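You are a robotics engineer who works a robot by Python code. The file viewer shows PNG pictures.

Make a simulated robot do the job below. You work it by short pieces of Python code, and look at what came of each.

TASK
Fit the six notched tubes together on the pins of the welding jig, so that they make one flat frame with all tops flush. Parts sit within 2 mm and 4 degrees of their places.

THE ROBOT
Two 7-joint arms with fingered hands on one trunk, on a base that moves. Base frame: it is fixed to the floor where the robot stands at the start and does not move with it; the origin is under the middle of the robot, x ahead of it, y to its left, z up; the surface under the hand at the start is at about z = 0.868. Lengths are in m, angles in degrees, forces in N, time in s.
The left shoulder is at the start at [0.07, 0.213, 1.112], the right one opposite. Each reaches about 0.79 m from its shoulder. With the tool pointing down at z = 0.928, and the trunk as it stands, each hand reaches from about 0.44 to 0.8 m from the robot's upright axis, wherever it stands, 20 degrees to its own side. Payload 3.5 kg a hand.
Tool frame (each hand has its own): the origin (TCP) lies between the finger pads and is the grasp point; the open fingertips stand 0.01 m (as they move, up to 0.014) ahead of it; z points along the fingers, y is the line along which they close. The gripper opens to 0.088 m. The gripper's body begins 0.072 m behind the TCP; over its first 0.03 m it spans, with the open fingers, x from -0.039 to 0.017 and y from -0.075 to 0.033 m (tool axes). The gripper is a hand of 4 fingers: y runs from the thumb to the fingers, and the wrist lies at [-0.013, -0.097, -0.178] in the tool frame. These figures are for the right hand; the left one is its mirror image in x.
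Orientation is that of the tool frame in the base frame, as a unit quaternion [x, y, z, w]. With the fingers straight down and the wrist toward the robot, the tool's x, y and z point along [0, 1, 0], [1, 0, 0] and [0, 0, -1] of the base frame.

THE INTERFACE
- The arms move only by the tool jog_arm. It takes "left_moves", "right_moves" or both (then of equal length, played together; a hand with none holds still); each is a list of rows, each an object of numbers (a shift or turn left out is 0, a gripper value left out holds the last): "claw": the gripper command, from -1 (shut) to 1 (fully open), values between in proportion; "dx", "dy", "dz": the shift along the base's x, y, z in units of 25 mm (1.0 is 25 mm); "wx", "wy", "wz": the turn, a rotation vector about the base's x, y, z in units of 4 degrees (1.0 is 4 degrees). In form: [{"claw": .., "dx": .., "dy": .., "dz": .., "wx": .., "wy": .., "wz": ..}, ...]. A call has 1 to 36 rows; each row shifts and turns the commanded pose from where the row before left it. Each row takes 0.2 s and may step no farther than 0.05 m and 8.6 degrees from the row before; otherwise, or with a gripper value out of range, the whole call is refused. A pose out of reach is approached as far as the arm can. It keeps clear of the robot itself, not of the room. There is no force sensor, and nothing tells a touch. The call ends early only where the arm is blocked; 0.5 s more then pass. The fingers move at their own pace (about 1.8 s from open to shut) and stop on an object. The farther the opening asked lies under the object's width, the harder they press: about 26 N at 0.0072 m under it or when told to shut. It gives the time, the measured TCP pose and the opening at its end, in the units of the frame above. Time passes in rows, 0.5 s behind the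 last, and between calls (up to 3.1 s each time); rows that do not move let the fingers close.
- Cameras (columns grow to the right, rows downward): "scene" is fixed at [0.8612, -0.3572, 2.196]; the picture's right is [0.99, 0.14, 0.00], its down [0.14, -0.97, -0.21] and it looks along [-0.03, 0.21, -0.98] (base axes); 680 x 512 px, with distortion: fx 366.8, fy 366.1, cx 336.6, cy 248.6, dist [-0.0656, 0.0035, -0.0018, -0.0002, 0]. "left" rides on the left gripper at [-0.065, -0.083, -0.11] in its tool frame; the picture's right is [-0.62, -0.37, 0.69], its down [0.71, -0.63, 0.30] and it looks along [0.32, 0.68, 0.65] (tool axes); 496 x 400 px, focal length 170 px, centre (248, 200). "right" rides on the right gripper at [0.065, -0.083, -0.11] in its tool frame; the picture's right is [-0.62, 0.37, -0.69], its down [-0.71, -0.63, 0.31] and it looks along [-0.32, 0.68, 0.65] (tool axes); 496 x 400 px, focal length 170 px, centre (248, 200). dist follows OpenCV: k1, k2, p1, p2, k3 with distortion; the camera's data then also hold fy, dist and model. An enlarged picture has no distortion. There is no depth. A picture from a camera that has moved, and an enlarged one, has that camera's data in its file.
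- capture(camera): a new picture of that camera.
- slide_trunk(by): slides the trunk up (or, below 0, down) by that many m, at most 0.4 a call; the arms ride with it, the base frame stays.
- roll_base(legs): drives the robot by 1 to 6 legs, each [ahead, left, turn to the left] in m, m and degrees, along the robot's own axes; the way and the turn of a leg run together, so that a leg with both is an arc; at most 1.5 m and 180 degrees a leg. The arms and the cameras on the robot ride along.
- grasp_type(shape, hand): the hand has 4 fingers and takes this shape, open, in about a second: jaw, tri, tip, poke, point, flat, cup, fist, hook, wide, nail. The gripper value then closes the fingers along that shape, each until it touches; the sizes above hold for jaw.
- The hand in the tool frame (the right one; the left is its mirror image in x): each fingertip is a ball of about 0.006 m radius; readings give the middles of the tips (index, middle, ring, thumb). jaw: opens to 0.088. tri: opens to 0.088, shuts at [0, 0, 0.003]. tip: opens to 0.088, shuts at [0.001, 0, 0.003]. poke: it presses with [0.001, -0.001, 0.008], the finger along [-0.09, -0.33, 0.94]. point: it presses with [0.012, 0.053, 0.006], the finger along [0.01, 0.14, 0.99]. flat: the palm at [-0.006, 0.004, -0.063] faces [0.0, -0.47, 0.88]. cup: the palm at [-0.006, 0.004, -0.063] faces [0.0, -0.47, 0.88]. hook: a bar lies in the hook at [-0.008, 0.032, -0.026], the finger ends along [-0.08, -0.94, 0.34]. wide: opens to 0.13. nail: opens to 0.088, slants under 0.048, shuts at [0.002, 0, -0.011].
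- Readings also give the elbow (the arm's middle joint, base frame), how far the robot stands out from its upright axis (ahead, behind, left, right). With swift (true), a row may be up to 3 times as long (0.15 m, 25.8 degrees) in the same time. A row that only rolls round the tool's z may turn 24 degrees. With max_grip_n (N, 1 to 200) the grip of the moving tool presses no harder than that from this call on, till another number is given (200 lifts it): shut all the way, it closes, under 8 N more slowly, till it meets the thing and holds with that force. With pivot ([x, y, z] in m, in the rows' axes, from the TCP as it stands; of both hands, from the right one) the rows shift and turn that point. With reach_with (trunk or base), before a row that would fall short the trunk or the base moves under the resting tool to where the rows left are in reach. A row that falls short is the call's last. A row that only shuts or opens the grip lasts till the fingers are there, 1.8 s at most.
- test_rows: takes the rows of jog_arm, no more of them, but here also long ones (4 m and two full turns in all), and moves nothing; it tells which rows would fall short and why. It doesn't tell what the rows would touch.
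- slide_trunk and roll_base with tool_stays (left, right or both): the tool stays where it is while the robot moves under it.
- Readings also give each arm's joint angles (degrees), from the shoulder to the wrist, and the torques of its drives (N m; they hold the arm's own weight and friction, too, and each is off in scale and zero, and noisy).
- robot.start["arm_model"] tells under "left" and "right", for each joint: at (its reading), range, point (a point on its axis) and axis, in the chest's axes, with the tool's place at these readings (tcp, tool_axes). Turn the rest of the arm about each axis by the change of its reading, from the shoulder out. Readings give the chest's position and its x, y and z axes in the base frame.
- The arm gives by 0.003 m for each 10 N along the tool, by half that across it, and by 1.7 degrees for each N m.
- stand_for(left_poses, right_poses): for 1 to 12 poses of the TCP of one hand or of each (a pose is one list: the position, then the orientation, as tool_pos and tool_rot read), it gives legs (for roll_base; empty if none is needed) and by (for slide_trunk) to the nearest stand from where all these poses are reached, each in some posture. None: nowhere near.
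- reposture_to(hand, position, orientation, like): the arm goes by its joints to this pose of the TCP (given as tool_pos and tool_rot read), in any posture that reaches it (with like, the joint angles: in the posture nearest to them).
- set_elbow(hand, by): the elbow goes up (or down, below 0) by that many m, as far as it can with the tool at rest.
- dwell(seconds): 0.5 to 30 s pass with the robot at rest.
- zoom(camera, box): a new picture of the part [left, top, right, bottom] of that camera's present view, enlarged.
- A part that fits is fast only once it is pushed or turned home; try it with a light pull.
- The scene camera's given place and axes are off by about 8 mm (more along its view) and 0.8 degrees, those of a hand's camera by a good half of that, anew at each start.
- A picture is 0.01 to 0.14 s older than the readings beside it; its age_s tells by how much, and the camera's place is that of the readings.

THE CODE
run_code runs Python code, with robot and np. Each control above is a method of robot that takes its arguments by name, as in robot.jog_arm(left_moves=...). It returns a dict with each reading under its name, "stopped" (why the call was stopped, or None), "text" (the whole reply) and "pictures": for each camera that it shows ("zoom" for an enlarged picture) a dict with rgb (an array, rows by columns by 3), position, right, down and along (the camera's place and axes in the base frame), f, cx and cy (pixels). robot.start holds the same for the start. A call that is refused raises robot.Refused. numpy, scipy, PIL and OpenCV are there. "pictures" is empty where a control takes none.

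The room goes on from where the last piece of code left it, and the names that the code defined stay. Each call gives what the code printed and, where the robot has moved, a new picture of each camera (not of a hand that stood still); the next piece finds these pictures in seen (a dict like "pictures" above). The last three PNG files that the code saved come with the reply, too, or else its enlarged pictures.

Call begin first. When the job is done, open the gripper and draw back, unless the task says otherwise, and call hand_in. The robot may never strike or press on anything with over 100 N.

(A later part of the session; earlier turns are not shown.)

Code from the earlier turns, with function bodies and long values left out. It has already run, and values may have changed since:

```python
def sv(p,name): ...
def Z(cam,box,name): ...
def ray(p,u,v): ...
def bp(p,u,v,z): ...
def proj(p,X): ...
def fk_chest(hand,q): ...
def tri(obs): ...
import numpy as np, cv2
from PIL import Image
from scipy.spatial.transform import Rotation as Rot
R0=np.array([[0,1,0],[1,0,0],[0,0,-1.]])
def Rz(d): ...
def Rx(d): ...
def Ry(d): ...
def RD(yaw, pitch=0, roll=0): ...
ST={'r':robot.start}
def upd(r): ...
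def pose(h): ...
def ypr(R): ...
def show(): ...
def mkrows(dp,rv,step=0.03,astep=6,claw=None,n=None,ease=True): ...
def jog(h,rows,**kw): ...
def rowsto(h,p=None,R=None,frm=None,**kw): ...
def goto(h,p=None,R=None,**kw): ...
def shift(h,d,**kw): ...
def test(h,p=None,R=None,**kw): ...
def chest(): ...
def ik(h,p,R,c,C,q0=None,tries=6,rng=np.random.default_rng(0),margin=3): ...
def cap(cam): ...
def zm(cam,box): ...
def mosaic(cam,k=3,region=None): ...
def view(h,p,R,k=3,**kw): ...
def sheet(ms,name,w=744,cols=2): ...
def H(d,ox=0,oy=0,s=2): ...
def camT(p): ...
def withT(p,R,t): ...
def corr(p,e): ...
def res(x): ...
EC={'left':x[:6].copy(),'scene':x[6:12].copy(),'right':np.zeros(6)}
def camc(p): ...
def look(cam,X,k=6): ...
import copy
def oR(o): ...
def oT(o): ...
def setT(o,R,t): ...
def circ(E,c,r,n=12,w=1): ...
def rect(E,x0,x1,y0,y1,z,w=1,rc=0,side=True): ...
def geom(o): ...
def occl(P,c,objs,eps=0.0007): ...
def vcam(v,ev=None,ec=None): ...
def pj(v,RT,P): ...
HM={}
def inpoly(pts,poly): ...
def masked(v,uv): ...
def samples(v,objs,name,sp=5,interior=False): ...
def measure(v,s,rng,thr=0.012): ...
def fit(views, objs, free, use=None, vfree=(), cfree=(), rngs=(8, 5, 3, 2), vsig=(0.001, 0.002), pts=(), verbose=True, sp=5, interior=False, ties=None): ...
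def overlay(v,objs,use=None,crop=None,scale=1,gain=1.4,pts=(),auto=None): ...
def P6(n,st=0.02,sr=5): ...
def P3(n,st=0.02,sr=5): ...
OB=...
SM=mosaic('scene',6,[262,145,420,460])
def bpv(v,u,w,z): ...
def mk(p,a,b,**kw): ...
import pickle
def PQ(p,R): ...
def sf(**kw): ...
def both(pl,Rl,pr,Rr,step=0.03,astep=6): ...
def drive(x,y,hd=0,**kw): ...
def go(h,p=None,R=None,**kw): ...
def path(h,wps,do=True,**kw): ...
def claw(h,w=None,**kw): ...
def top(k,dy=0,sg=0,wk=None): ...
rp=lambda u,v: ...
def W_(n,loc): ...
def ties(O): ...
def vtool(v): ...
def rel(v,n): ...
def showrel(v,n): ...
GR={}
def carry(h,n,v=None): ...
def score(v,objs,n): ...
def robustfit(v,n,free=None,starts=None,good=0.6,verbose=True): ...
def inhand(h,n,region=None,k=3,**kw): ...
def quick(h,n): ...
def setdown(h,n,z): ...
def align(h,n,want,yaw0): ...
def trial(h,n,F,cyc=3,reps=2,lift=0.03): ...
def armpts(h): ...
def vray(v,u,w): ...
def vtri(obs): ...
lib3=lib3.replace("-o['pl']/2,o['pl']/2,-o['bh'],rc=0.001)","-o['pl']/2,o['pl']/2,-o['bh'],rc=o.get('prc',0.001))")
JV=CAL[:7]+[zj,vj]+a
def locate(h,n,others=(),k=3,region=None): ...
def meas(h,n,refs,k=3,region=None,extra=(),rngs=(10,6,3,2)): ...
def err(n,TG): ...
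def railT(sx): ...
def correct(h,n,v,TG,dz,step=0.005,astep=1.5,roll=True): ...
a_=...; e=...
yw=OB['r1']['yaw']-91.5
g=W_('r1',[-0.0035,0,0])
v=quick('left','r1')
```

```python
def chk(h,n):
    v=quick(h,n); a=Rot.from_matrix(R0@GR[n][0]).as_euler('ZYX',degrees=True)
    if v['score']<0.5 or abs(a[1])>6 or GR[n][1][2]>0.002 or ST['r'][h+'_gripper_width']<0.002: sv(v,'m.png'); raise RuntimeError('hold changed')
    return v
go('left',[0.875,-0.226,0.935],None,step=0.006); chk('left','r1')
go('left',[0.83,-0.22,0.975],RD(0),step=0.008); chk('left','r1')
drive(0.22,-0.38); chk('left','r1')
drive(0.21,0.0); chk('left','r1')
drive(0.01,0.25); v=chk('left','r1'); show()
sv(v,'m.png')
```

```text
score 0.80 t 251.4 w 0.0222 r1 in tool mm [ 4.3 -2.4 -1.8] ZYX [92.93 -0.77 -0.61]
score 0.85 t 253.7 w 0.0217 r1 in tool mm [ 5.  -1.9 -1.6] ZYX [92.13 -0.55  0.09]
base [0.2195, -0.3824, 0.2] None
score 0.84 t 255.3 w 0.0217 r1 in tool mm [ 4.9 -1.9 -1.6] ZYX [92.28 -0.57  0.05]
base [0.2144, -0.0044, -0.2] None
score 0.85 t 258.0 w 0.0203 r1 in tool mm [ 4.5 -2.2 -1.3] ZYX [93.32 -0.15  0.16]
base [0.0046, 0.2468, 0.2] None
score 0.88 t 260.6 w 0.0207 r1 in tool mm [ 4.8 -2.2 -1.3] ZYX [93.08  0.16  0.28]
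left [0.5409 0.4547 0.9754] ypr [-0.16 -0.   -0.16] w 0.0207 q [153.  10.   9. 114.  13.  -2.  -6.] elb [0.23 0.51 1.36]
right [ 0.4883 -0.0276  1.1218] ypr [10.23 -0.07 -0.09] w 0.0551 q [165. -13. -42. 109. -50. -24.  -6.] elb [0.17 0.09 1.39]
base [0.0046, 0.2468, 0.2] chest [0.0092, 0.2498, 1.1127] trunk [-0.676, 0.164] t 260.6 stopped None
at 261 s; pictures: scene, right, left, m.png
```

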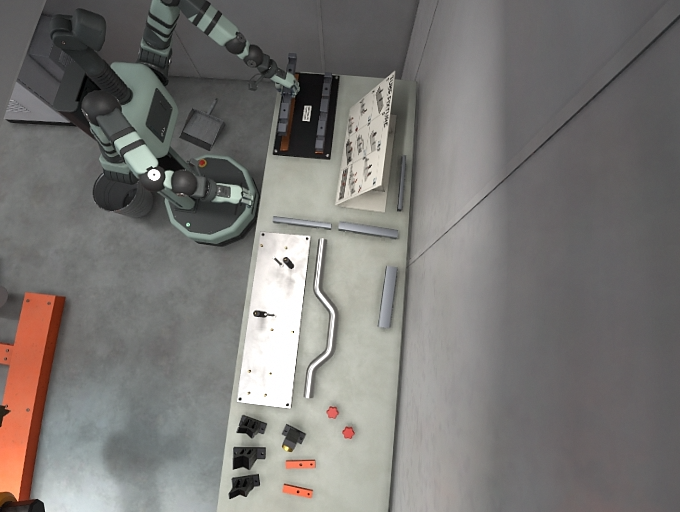

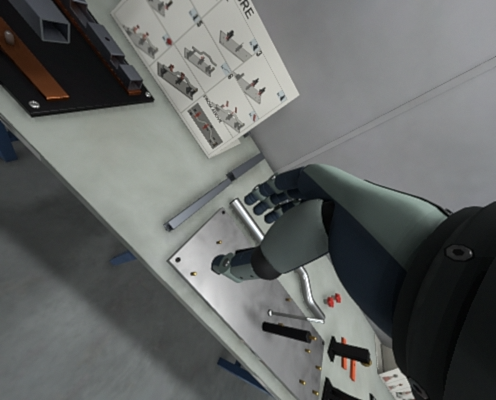

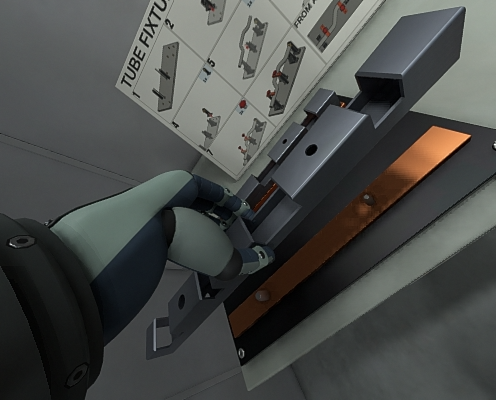

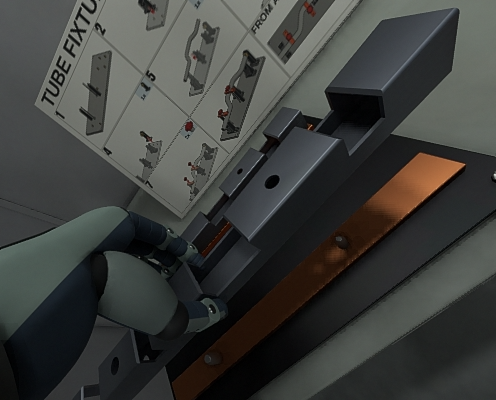

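```python
lib3=lib3.replace("        rect(E,-o['pw']/2,o['pw']/2,-o['pl']/2,o['pl']/2,-o['bh']-o['ph'],rc=0.0,w=0.0)\n","""        a_,b_,z_=o['pw']/2,o['pl']/2,-o['bh']-o['ph']
        for s_ in (-1,1):
            E.append((s_*a_,-b_,z_,s_*a_,b_,z_,s_,0,0,s_,0,0,0,0.5)); E.append((-a_,s_*b_,z_,a_,s_*b_,z_,0,s_,0,0,s_,0,0,0.5))
""")
open('lib3.py','w').write(lib3); _hm=HM; exec(lib3); HM.update(_hm)
OJ={'jig':OB['jig']}; OB['jig']['ph']=0.0105
fit(JV[:9],OJ,{('jig','ph'):0.003},vfree=range(9),rngs=(3,2),sp=8,vsig=(0.002,0.004))
setT(OB['r2'],*railT(1)); OB['r2']['z']-=0.0004
v=meas('left','r1',['jig','r2']); err('r1',railT(-1))
correct('left','r1',v,railT(-1),0.04,step=0.008)
v=meas('left','r1',['jig','r2']); err('r1',railT(-1))
Image.fromarray(overlay(v,OB)).save('m.png')
```

```text
v0:jig n343 0.11 v1:jig n223 0.15 v2:jig n199 0.09 v3:jig n83 0.13 v4:jig n268 0.12 v5:jig n211 0.10 v6:jig n217 0.11 v7:jig n172 0.10 v8:jig n316 0.15
jig.ph=10.0+-0.3
scores r1 0.90 [('jig', 0.55), ('r2', 0.61)] ev [-0.1  2.  -1.   2.9 -1.5 -2. ]
r1 in tool mm [ 4.8 -2.2 -1.4] ZYX [93.07  0.15  0.24]
r1 err in jig axes mm [ 4.22  8.41 89.23] yaw,pitch,roll [0.79 0.36 0.15]
move mm [ -3.96  -8.59 -49.25] deg [ 0.37 -0.13 -0.79]
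scores r1 0.92 [('jig', 0.56), ('r2', 0.5)] ev [ 0.4 -1.5  1.9 -2.8 -1.7  3.3]
r1 in tool mm [ 4.8 -2.1 -1.3] ZYX [93.04 -0.15  0.22]
r1 err in jig axes mm [ 3.45 -1.58 39.23] yaw,pitch,roll [-0.02 -0.55  0.39]
at 263 s; pictures: scene, left, m.png
```

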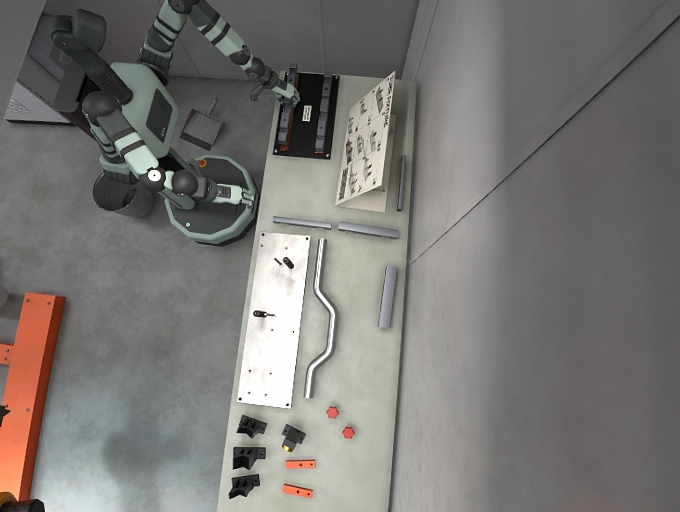

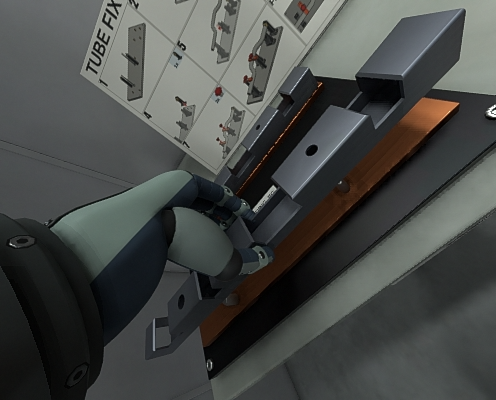

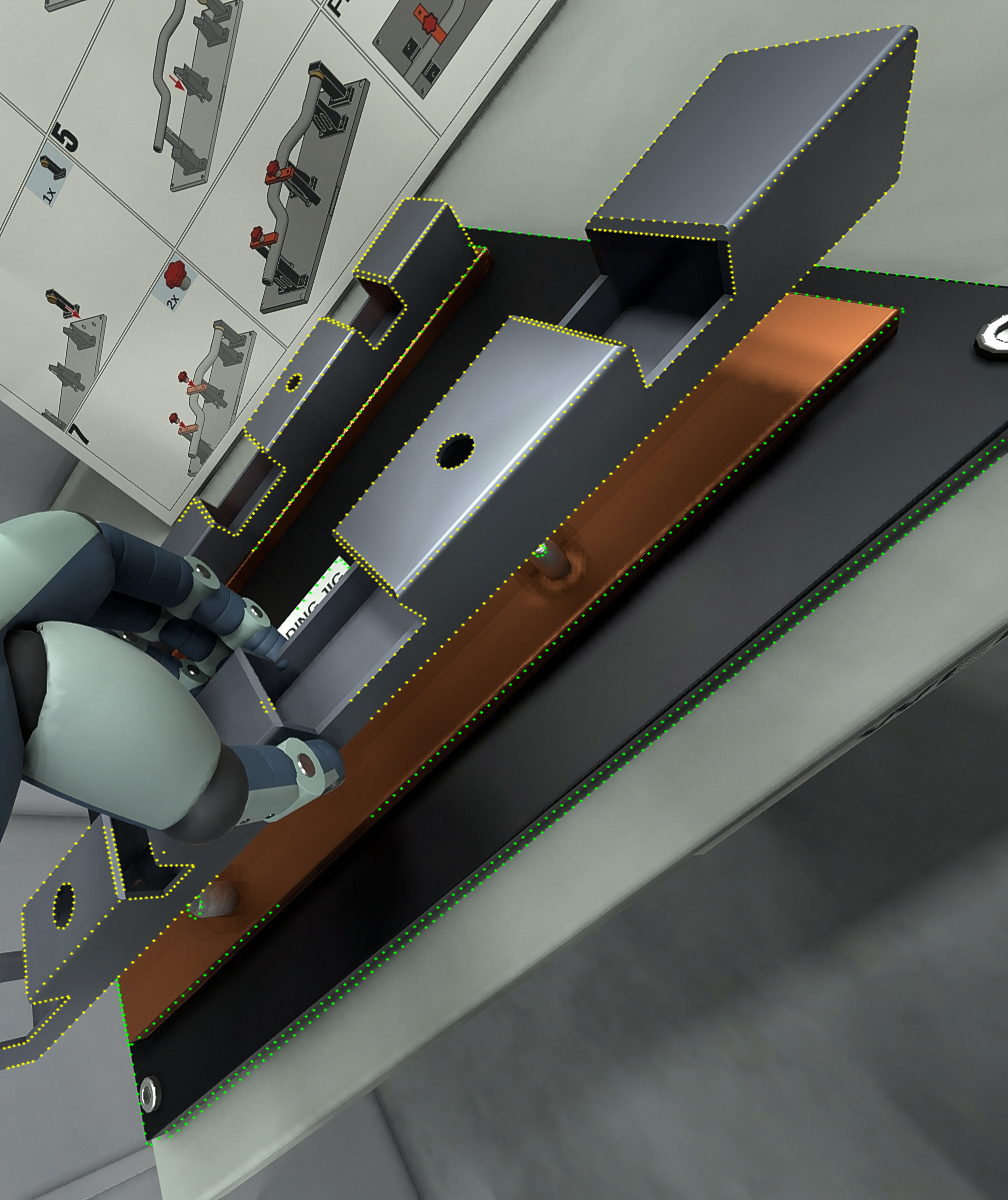

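```python
def vscore(v,refs):
    a=0;b=0
    for n in refs:
        s=samples(v,OB,n,6)
        if s is None: continue
        m=measure(v,s,2); d=np.abs(((m['q']-m['uv'])*m['n']).sum(1)); a+=(m['w']*np.exp(-(d/0.7)**2)).sum(); b+=s['w'].sum()
    return a/max(b,1e-9)
def robustview(v,refs,held=None,good=0.74,d=0.0025,starts=None):
    R,_=camT(v); best=None; v['use']=list(refs); e0=v.get('ev',np.zeros(6)).copy(); scs=[]
    for s in starts or [(0,0,0),(1,0,0),(-1,0,0),(0,1,0),(0,-1,0),(0,0,1),(0,0,-1),(1,1,0),(-1,-1,0),(1,-1,0),(-1,1,0)]:
        v['ev']=e0+np.r_[R.T@(np.array(s)*d),0,0,0]
        if held: carry(v['cam'],held,v)
        fit([v],OB,{},vfree=[0],rngs=(8,5,3),vsig=(0.003,0.006),verbose=False,sp=7)
        if held: carry(v['cam'],held,v)
        fit([v],OB,{},vfree=[0],rngs=(2,),vsig=(0.003,0.006),verbose=False,sp=7)
        sc=vscore(v,refs); scs.append(round(sc,2))
        if best is None or sc>best[0]: best=(sc,v['ev'].copy())
        if sc>good: break
    v['ev']=best[1]
    if held: carry(v['cam'],held,v)
    print('view scores',[float(s) for s in scs],'ev',(v['ev']*1e3).round(1)); return best[0]
def meas(h,n,refs,k=3,region=None,**kw):
    v=mosaic(h,k,region or ([160,0,496,400] if h=='left' else [0,0,336,400]))
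    carry(h,n,v); v['use']=[n]; sc=robustfit(v,n,verbose=False); GR[n]=rel(v,n)
    v['vs']=robustview(v,refs,held=n,**kw); v['use']=list(refs)+[n]; v['score']=sc
    print('part score %.2f'%sc,end=' '); showrel(v,n)
    return v
v['ev']=np.zeros(6); robustview(v,['jig','r2'],held='r1',good=0.9); err('r1',railT(-1)); v['use']=['jig','r1','r2']
Image.fromarray(overlay(v,OB)).save('m.png')
```

```text
view scores [0.72, 0.55, 0.57, 0.67, 0.71, 0.55, 0.59, 0.52, 0.49, 0.55, 0.49] ev [-0.2  1.1  0.   1.7  0.4  0.7]
r1 err in jig axes mm [ 1.19 -0.59 39.94] yaw,pitch,roll [-0.14 -0.27  0.28]
at 263 s; pictures: m.png
```

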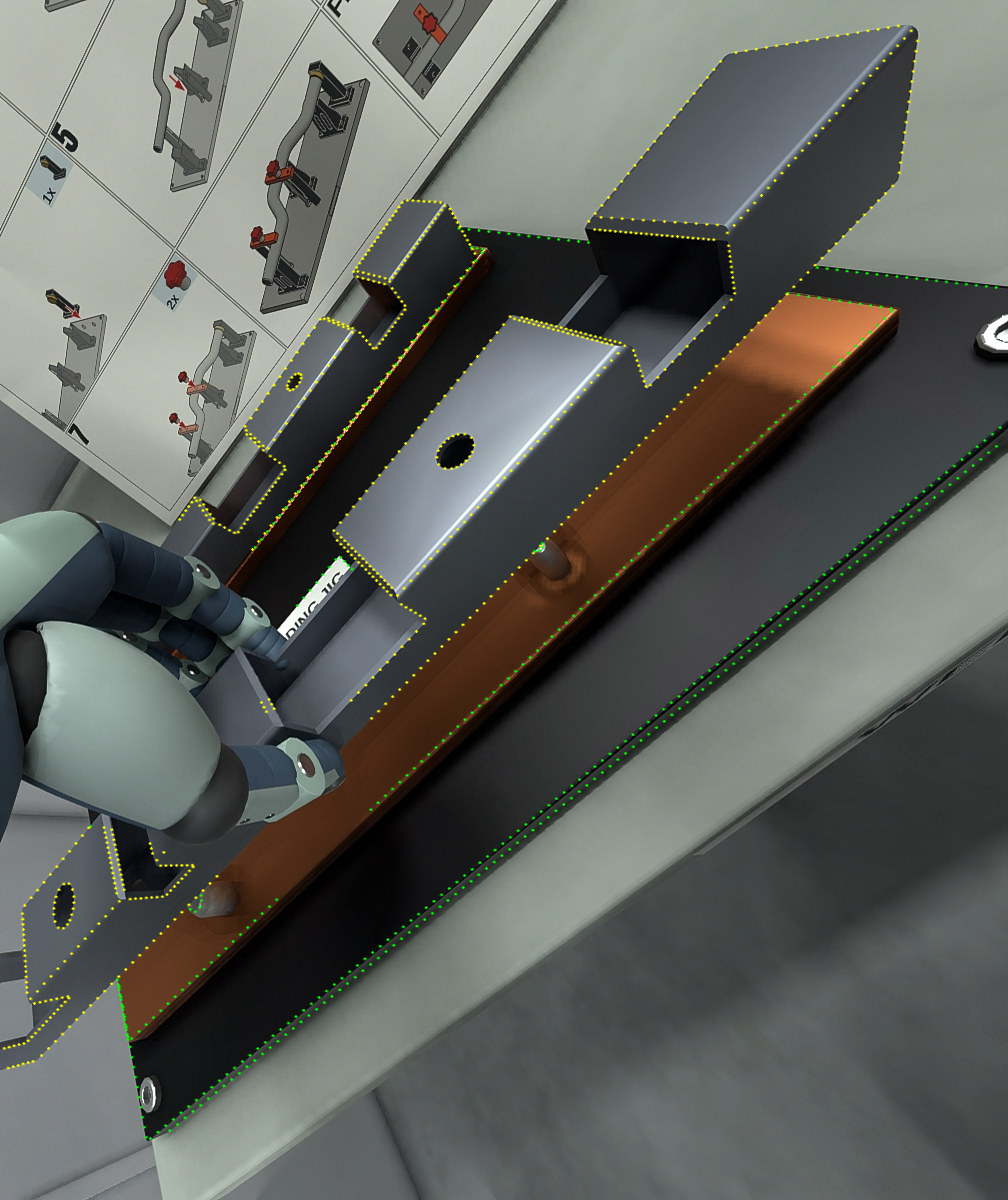

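```python
correct('left','r1',v,railT(-1),0.022)
v=meas('left','r1',['jig','r2'],good=0.7); e,a_=err('r1',railT(-1))
Image.fromarray(overlay(v,OB)).save('m.png')
if v['vs']>0.62 and np.hypot(e[0],e[1])<0.0012:
    correct('left','r1',v,railT(-1),0.010,step=0.002)
    v=meas('left','r1',['jig','r2'],good=0.7); e,a_=err('r1',railT(-1))
    Image.fromarray(overlay(v,OB)).save('m.png')
```

```text
move mm [ -1.19   0.55 -17.9 ] deg [-0.26 -0.29  0.14]
view scores [0.52, 0.52, 0.47, 0.52, 0.53, 0.54, 0.67, 0.52, 0.5, 0.53, 0.47] ev [ 0.3  1.1  0.2  1.6 -0.8  1.1]
part score 0.93 r1 in tool mm [ 4.8 -2.2 -1.4] ZYX [93.28 -0.44  0.11]
r1 err in jig axes mm [ 0.94 -0.41 21.22] yaw,pitch,roll [ 0.13 -0.71 -0.37]
move mm [ -0.97   0.35 -11.17] deg [-0.72  0.34 -0.13]
view scores [0.67, 0.53, 0.44, 0.67, 0.68, 0.55, 0.67, 0.53, 0.49, 0.55, 0.44] ev [-0.2  0.5 -0.2  0.2 -0.3  0.3]
part score 0.94 r1 in tool mm [ 4.8 -2.2 -1.3] ZYX [93.07 -0.61  0.09]
r1 err in jig axes mm [-0.44  0.26 10.85] yaw,pitch,roll [-0.09  0.25  0.2 ]
at 266 s; pictures: scene, left, m.png
```

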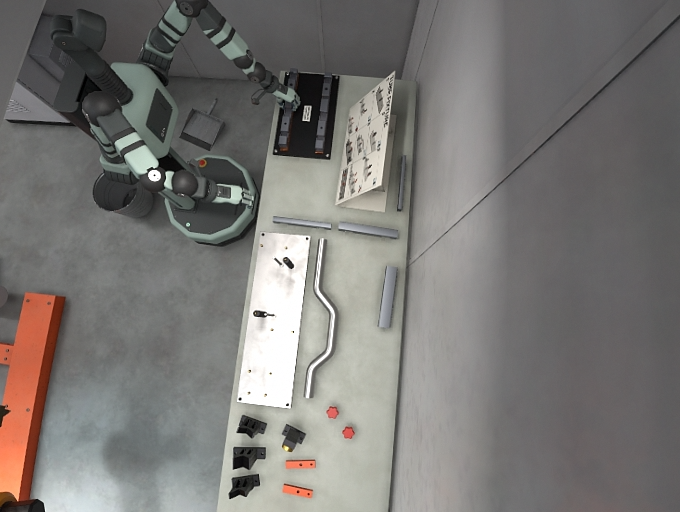

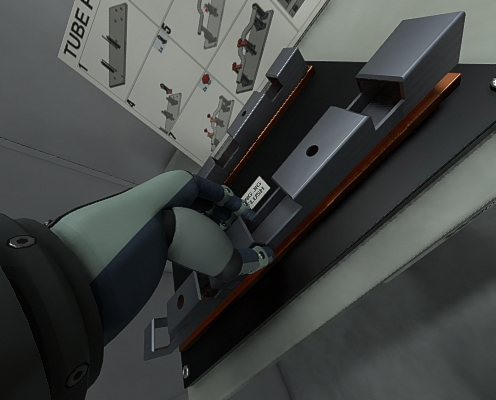

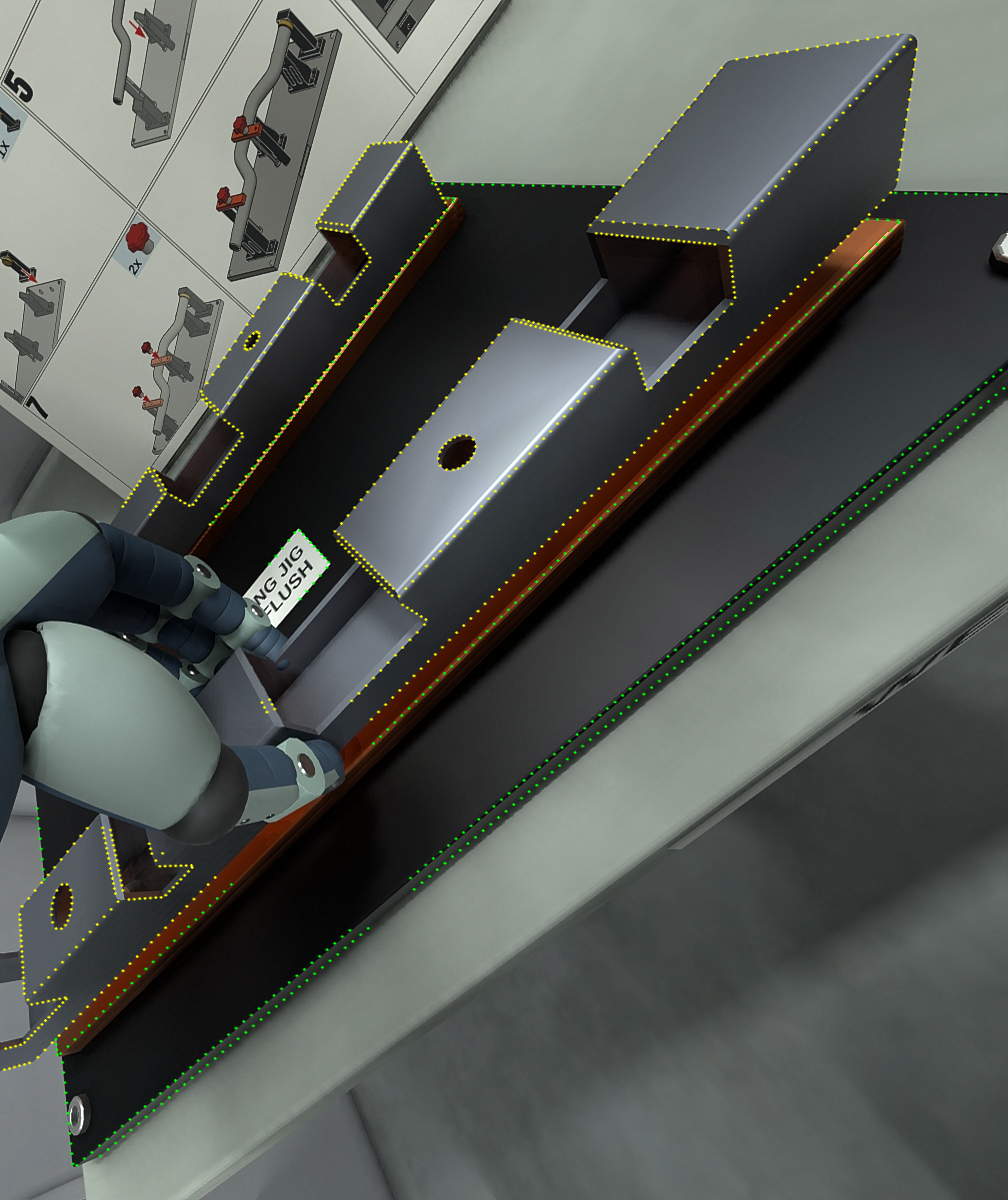

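```python
lib3=lib3.replace("s_,0,0,s_,0,0,0,0.5)","s_,0,0,s_,0,0,0,0.0)").replace("0,s_,0,0,s_,0,0,0.5)","0,s_,0,0,s_,0,0,0.0)")
open('lib3.py','w').write(lib3); _hm=HM; exec(lib3); HM.update(_hm)
shift('left',[0,0,-0.0118],step=0.002)
v=meas('left','r1',['jig','r2'],good=0.7); e,a_=err('r1',railT(-1))
assert abs(e[2])<0.0015
claw('left',0.056); shift('left',[0,0,0.06],step=0.012)
SV=[]
for p,R in [([0.60,0.50,1.0],RD(0)),([0.56,0.42,0.99],RD(10)),([0.63,0.46,0.99],RD(-45))]:
    w=view('left',p,R)
    if w: robustview(w,['jig','r1','r2'],good=0.7); SV.append(w)
s=mosaic('scene',6,[262,62,350,170]); robustview(s,['jig','r1','r2'],good=0.6,d=0.001); SV.append(s)
fit(SV,OB,{**P6('r1',0.002,1),**P6('r2',0.002,1)},vfree=range(len(SV)),rngs=(3,2,1.5),vsig=(0.003,0.006),sp=6)
err('r1',railT(-1));err('r2',railT(1))
sheet([overlay(w,OB,auto=['jig','r1','r2']) for w in SV],'m.png',w=800); show()
```

```text
view scores [0.72] ev [-0.9  1.1 -0.2  0.9 -1.6 -0.3]
part score 0.93 r1 in tool mm [ 4.7 -2.3 -1.3] ZYX [93.13 -0.81 -0.13]
r1 err in jig axes mm [-0.11  0.22 -0.54] yaw,pitch,roll [-0.04 -0.03 -0.26]
left width 0.0562 [[-0.0056, 0.0326, 0.0035], [0.0099, 0.0338, 0.0029], [0.023, 0.0354, -0.0002], [-0.0009, -0.0349, 0.0026]]
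[0.6022 0.5013 0.9994] [ 0.16 -0.    0.16]
view scores [0.71] ev [-0.3 -0.1  1.2 -0.7  3.5  0.4]
[0.5591 0.4203 0.9889] [10.14 -0.01  0.16]
view scores [0.84] ev [-0.3  0.4  0.3  0.6  0.3  0.5]
[0.6302 0.4587 0.9912] [-45.08   0.15  -0.06]
view scores [0.7, 0.41, 0.49, 0.71] ev [-0.9  1.8  0.1 -0.1  1.8  0.9]
view scores [0.7] ev [-1.6  0.5  2.9  0.8  0.7  0.2]
v0:jig n178 0.06 v0:r1 n366 0.18 v0:r2 n271 0.13 v1:jig n111 0.11 v1:r1 n390 0.17 v1:r2 n169 0.13 v2:jig n146 0.08 v2:r1 n367 0.19 v2:r2 n274 0.15 v3:jig n99 0.07 v3:r1 n265 0.13 v3:r2 n256 0.23
r1.x=533.1+-0.0; r1.y=451.8+-0.1; r1.z=887.8+-0.1; r1.yaw=92.21+-0.02; r1.pit=-0.01+-0.03; r1.rol=0.08+-0.13; r2.x=673.7+-0.1; r2.y=457.2+-0.1; r2.z=887.6+-0.1; r2.yaw=92.10+-0.03; r2.pit=-0.01+-0.04; r2.rol=-0.28+-0.20
r1 err in jig axes mm [-0.34  0.34 -0.38] yaw,pitch,roll [ 0.03 -0.01  0.08]
r2 err in jig axes mm [ 0.35  0.38 -0.53] yaw,pitch,roll [-0.08 -0.01 -0.28]
left [0.6302 0.4587 0.9912] ypr [-45.08   0.15  -0.06] w 0.0566 q [134.  18.   7.  75. -16. -36. -45.] elb [0.3  0.55 1.28]
right [ 0.4879 -0.0291  1.1224] ypr [10.23 -0.09  0.07] w 0.0551 q [165. -13. -42. 109. -50. -24.  -6.] elb [0.18 0.08 1.39]
base [0.0046, 0.2468, 0.2] chest [0.0093, 0.2497, 1.1119] trunk [-0.676, 0.164] t 277.2 stopped None
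at 277 s; pictures: scene, left
```

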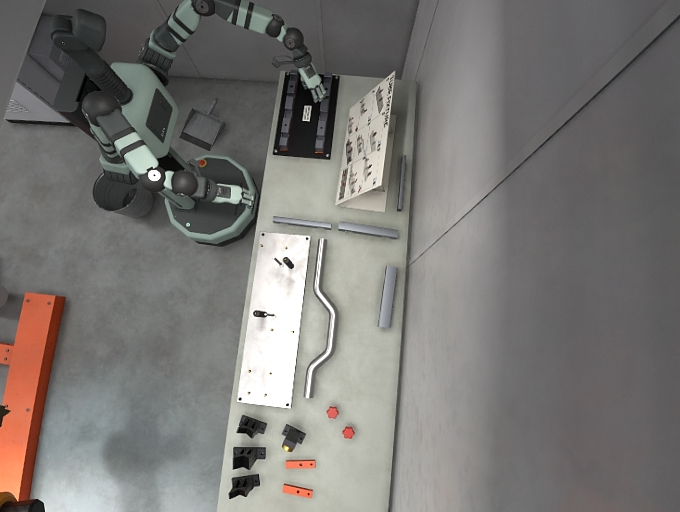

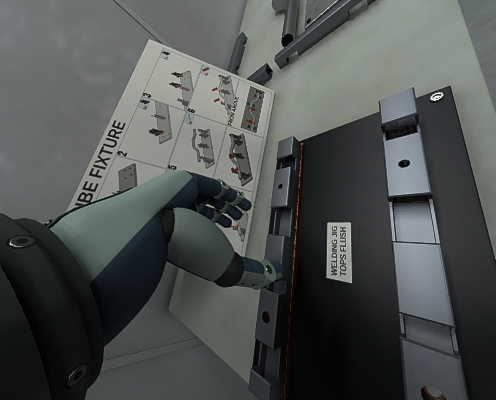

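```python
for w in SV: w['use']=['r1','r2']
for n in ('r1','r2'): OB[n].update(z=0.8877,pit=0,rol=0)
def spacing():
    R,t=oT(OB['r1']); print('r2 in r1 frame at holes',[(R.T@(W_('r2',[x,0,0])-t)*1e3-[x*1e3,0,0]).round(2) for x in (-0.125,0,0.135)])
for sub in ([0,1,2,3],[0],[2],[3]):
    O2=copy.deepcopy(OB); ev=[w['ev'].copy() for w in SV]
    fit([SV[i] for i in sub],OB,P3('r2',0.002,1),vfree=range(len(sub)),rngs=(2,1.5,1.5),vsig=(0.003,0.006),sp=4); spacing()
    if len(sub)==1:
        OB.update(O2)
        for w,e in zip(SV,ev): w['ev']=e
a=[look('left',W_(n,[x,0,0.0]),6) for n,x in (('r1',-0.083),('r1',0.092),('r1',-0.03),('r2',-0.03))]
for w in a: w['ev']=SV[2]['ev']
sheet([overlay(w,OB,use=['r1','r2'],scale=1.5,gain=1.6) for w in a],'z1.png',w=744)
```

```text
v0:r1 n417 0.17 v0:r2 n370 0.16 v1:r1 n526 0.15 v1:r2 n237 0.14 v2:r1 n428 0.20 v2:r2 n395 0.14 v3:r1 n390 0.15 v3:r2 n373 0.25
r2.x=673.6+-0.0; r2.y=457.1+-0.0; r2.yaw=92.11+-0.02
r2 in r1 frame at holes [array([  -0.05, -140.41,    0.  ]), array([  -0.05, -140.64,    0.  ]), array([  -0.05, -140.9 ,    0.  ])]
v0:r1 n417 0.17 v0:r2 n369 0.15
r2.x=673.6+-0.1; r2.y=457.2+-0.1; r2.yaw=92.11+-0.04
r2 in r1 frame at holes [array([  -0.04, -140.37,    0.  ]), array([  -0.04, -140.61,    0.  ]), array([  -0.04, -140.86,    0.  ])]
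v0:r1 n427 0.23 v0:r2 n395 0.12
r2.x=673.6+-0.1; r2.y=457.2+-0.1; r2.yaw=92.11+-0.03
r2 in r1 frame at holes [array([  -0.01, -140.37,    0.  ]), array([  -0.01, -140.6 ,    0.  ]), array([  -0.01, -140.86,    0.  ])]
v0:r1 n390 0.14 v0:r2 n371 0.27
r2.x=674.0+-0.1; r2.y=457.0+-0.2; r2.yaw=92.07+-0.04
r2 in r1 frame at holes [array([  -0.23, -140.68,    0.  ]), array([  -0.23, -140.99,    0.  ]), array([  -0.23, -141.32,    0.  ])]
at 277 s; pictures: z1.png
```

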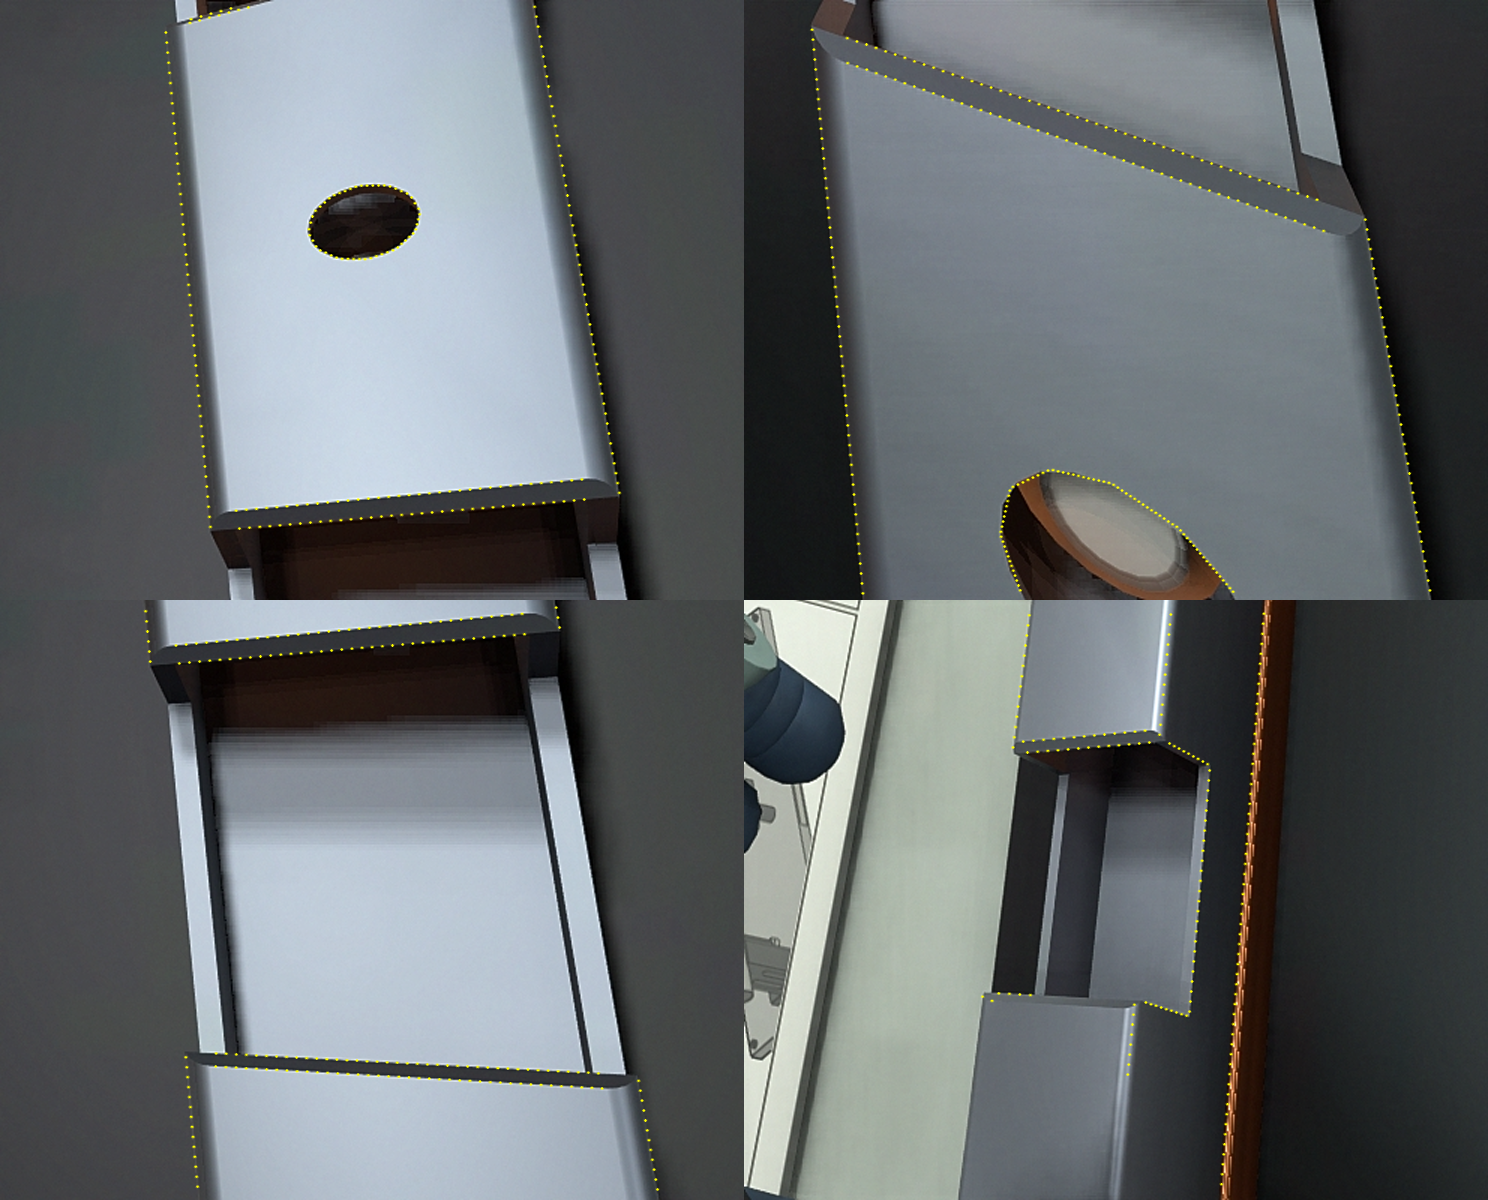

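```python
g=W_('r1',[0.012,0,0])
path('left',[([g[0],g[1],0.95],RD(2.2)),([g[0]+0.006,g[1],0.89],RD(2.2))],step=0.015)
GR['r1']=rel({**cap('left'),'cam':'left'},'r1')
v=mosaic('left',3,[160,0,496,400]); robustview(v,['jig','r1','r2'],good=0.7); Rr,tr=showrel(v,'r1')
th=np.array(ST['r']['left_fingertips'][3]); gap=(tr[1]-0.015)-(th[1]+0.006); print(th,'gap',gap)
shift('left',[gap+0.003,(gap+0.003)*0.038,0],step=0.0015); print(ST['r']['left_fingertips'])
w=look('left',pose('left')[0]+[-0.015,0,0],5); sv(w,'z1.png')
shift('left',[-0.009,0,0],step=0.004); shift('left',[0,0,0.06],step=0.015)
SV=[]
for p,R in [([0.60,0.50,1.0],RD(0)),([0.63,0.46,0.99],RD(-45))]:
    w=view('left',p,R)
    if w: robustview(w,['jig','r1','r2'],good=0.7); SV.append(w)
fit(SV,OB,{**P3('r1',0.002,1),**P3('r2',0.002,1)},vfree=range(len(SV)),rngs=(3,2,1.5),vsig=(0.003,0.006),sp=5)
for w in SV: w['use']=['r1','r2']
fit(SV,OB,P3('r1',0.002,1),vfree=range(len(SV)),rngs=(2,1.5),vsig=(0.003,0.006),sp=4)
err('r1',railT(-1));err('r2',railT(1)); spacing()
```

```text
view scores [0.8] ev [ 0.7  0.8  0.2  0.8 -0.1 -2.1]
r1 in tool mm [-11.3  -5.3   1.6] ZYX [90.46 -0.24  0.21]
[-0.0009 -0.0349  0.0026] gap 0.00864194760134768
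[[-0.0056, 0.0326, 0.0035], [0.0099, 0.0338, 0.0029], [0.023, 0.0354, -0.0002], [-0.0004, -0.0375, 0.0024]]
[0.6003 0.5001 1.0039] [0.08 0.24 0.08]
view scores [0.69, 0.75] ev [-0.4  0.1  0.9 -2.8  1.3 -0.7]
[0.6316 0.4606 0.987 ] [-45.33  -0.26   0.02]
view scores [0.74] ev [-0.5  0.6 -0.6 -0.8  2.5 -0.1]
v0:jig n260 0.13 v0:r1 n396 0.21 v0:r2 n320 0.15 v1:jig n195 0.07 v1:r1 n391 0.26 v1:r2 n332 0.15
r1.x=533.7+-0.0; r1.y=451.9+-0.0; r1.yaw=92.20+-0.02; r2.x=673.6+-0.0; r2.y=457.2+-0.1; r2.yaw=92.07+-0.02
v0:r1 n420 0.20 v0:r2 n364 0.15 v1:r1 n438 0.22 v1:r2 n405 0.14
r1.x=533.8+-0.0; r1.y=451.9+-0.1; r1.yaw=92.14+-0.02
r1 err in jig axes mm [ 0.37  0.44 -0.45] yaw,pitch,roll [-0.04  0.    0.  ]
r2 err in jig axes mm [ 0.28  0.4  -0.45] yaw,pitch,roll [-0.11  0.    0.  ]
r2 in r1 frame at holes [array([   0.05, -139.77,    0.  ]), array([   0.05, -139.92,    0.  ]), array([   0.05, -140.08,    0.  ])]
at 290 s; pictures: scene, z1.png
```

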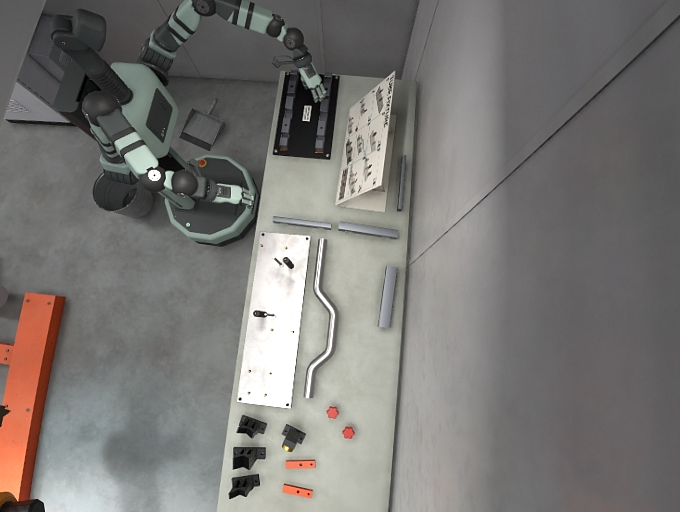

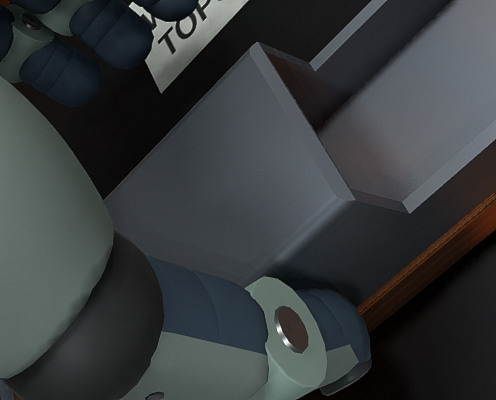

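```python
pickle.dump(dict(OB=OB,EC=EC),open('state2.pkl','wb'))
for n in ('c1','c2','c3','c4'): OB[n].update(z=0.8655,pit=0,rol=0)
def crossT(i,n):
    A=W_('r1',[OB['r1']['n%d'%i],0,0]);B=W_('r2',[OB['r2']['n%d'%i],0,0]); d=B-A; yw=np.degrees(np.arctan2(d[1],d[0]))
    if abs((OB[n]['yaw']-yw+180)%360-180)>90: yw+=180
    return Rz(yw),(A+B)/2
go('left',[0.55,0.36,1.02],RD(-50))
go('right',[0.45,-0.13,1.12],RD(10))
drive(0.12,0.12); show()
claw('left',0.044)
T=crossT(0,'c1')[1]; print(T)
path('left',[([0.656,0.02,0.96],RD(-91)),([0.656,-0.005,0.865],RD(-91)),([0.656,0.02,0.95],RD(-91)),([T[0],T[1],0.95],RD(-89)),(T,RD(-89))],do=False,step=0.045,astep=8)
```

```text
base [0.1213, 0.1221, 0.1] None
left [0.6646 0.2348 1.0228] ypr [-49.65   0.11   0.04] w 0.0566 q [150.  11.  11.  99. -14. -26. -41.] elb [0.36 0.39 1.35]
right [ 0.5651 -0.2525  1.1201] ypr [10.39 -0.09  0.07] w 0.0551 q [160.  -4. -61. 106. -63. -26. -16.] elb [ 0.31 -0.09  1.39]
base [0.1213, 0.1221, 0.1] chest [0.1253, 0.1243, 1.1121] trunk [-0.676, 0.164] t 294.8 stopped None
left width 0.0448 [[-0.0055, 0.0287, 0.0031], [0.01, 0.0277, 0.0029], [0.0222, 0.029, 0.0002], [0.0002, -0.0287, 0.0025]]
[0.6083 0.3296 0.8877]
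23 every row is in reach
left fingertips at the last pose, as now bent (base frame): [[0.603, 0.302, 0.884], [0.618, 0.302, 0.884], [0.631, 0.302, 0.887], [0.607, 0.359, 0.884]]
at 296 s; pictures: scene, right, left
```

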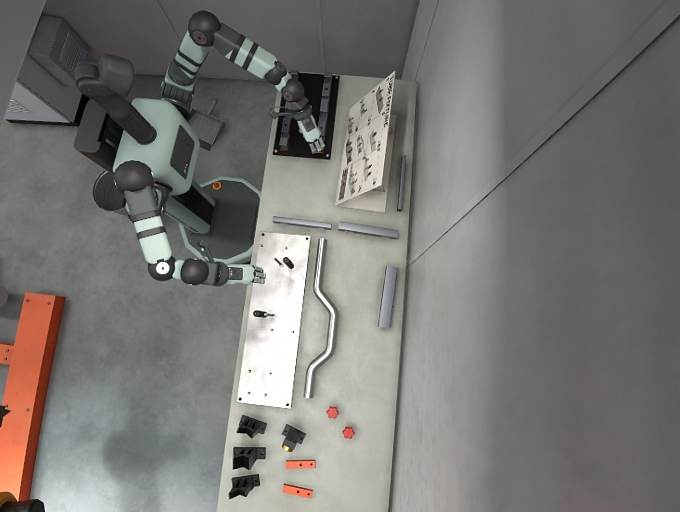

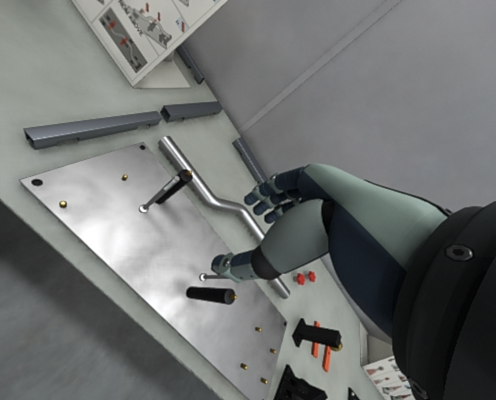

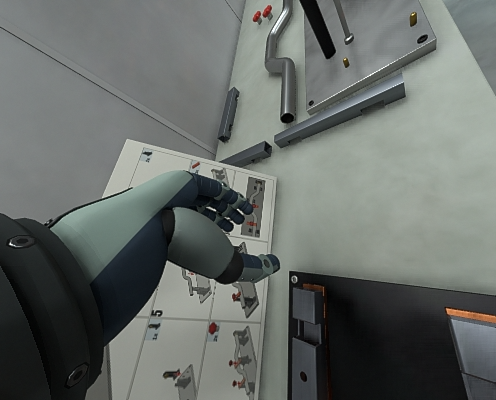

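```python
print('plate edge',bpv(SM,20,522,0.868),bpv(SM,311,548,0.868))
claw('left',0.036)
yw=OB['c1']['yaw']-91.5; g=W_('c1',[-0.0025,0,0])
path('left',[([0.656,0.04,0.96],RD(yw)),([g[0],g[1],0.905],RD(yw))],step=0.02,astep=5); show()
v=locate('left','c1')
v=align('left','c1',[0.0025,-0.001,0.006],91.5)
v=align('left','c1',[0.0025,-0.0015,-0.0005],91.5)
claw('left',max_grip_n=14); upd(robot.dwell(seconds=0.8)); v=quick('left','c1')
shift('left',[0,0,0.015],step=0.003); v=quick('left','c1')
shift('left',[0,0,0.015],step=0.003); v=inhand('left','c1'); print(ST['r']['left_fingertips'])
w=look('left',W_('c1',[-0.07,0.01,-0.008]),6)
Image.fromarray(overlay(v,OB,use=['c1'])).save('m.png'); sheet([np.clip(w['rgb']*1.8,0,255).astype(np.uint8),overlay(w,OB,use=['c1'],scale=1.8,gain=1.8)],'z1.png',w=890)
```

```text
plate edge [ 0.5132 -0.0613  0.868 ] [ 0.6974 -0.0534  0.868 ]
left width 0.0364 [[-0.0053, 0.0241, 0.0029], [0.0085, 0.0239, 0.003], [0.0229, 0.0246, 0.0002], [0.0002, -0.0242, 0.0017]]
left [ 0.6547 -0.0074  0.9039] ypr [-90.92   0.35   0.23] w 0.0364 q [115. -15.  25.  59. -23. -39. -52.] elb [0.46 0.25 1.21]
right [ 0.5653 -0.2527  1.1201] ypr [10.46 -0.09  0.07] w 0.0551 q [160.  -4. -61. 106. -63. -26. -15.] elb [ 0.31 -0.09  1.38]
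base [0.1212, 0.1221, 0.1] chest [0.127, 0.1226, 1.1122] trunk [-0.676, 0.164] t 301.2 stopped None
c1 score 0.73 pos [657.9  -8.3 864.2] ypr [ 0.85 -1.23  0.03]
c1 in tool mm [ 2.   1.1 39.3] ZYX [91.9  -1.03 -0.17]
score 0.94 t 303.5 w 0.0364 c1 in tool mm [3.2 0.3 4.6] ZYX [91.24  0.39 -0.34]
score 0.96 t 304.2 w 0.0364 c1 in tool mm [ 2.7 -1.5 -1. ] ZYX [91.2   0.39 -0.44]
left width 0.0149 [[-0.0038, 0.012, 0.0032], [0.0089, 0.0118, 0.0031], [0.0245, 0.0116, 0.0015], [-0.0006, -0.016, 0.0021]]
score 0.96 t 306.7 w 0.0148 c1 in tool mm [ 2.8 -1.9 -0.9] ZYX [92.5   0.52 -0.48]
score 0.82 t 308.2 w 0.014 c1 in tool mm [ 1.3 -1.2  0.5] ZYX [95.18 -1.18 -0.24]
c1 score 0.95 pos [659.5  -8.8 896.9] ypr [ 2.21 -0.46  0.33]
c1 in tool mm [ 2.4 -1.5 -0.2] ZYX [93.26 -0.24  0.07]
[[-0.0038, 0.012, 0.0032], [0.0082, 0.0125, 0.0031], [0.0235, 0.0108, -0.0001], [-0.0002, -0.0159, 0.0016]]
at 310 s; pictures: scene, left, m.png, z1.png
```

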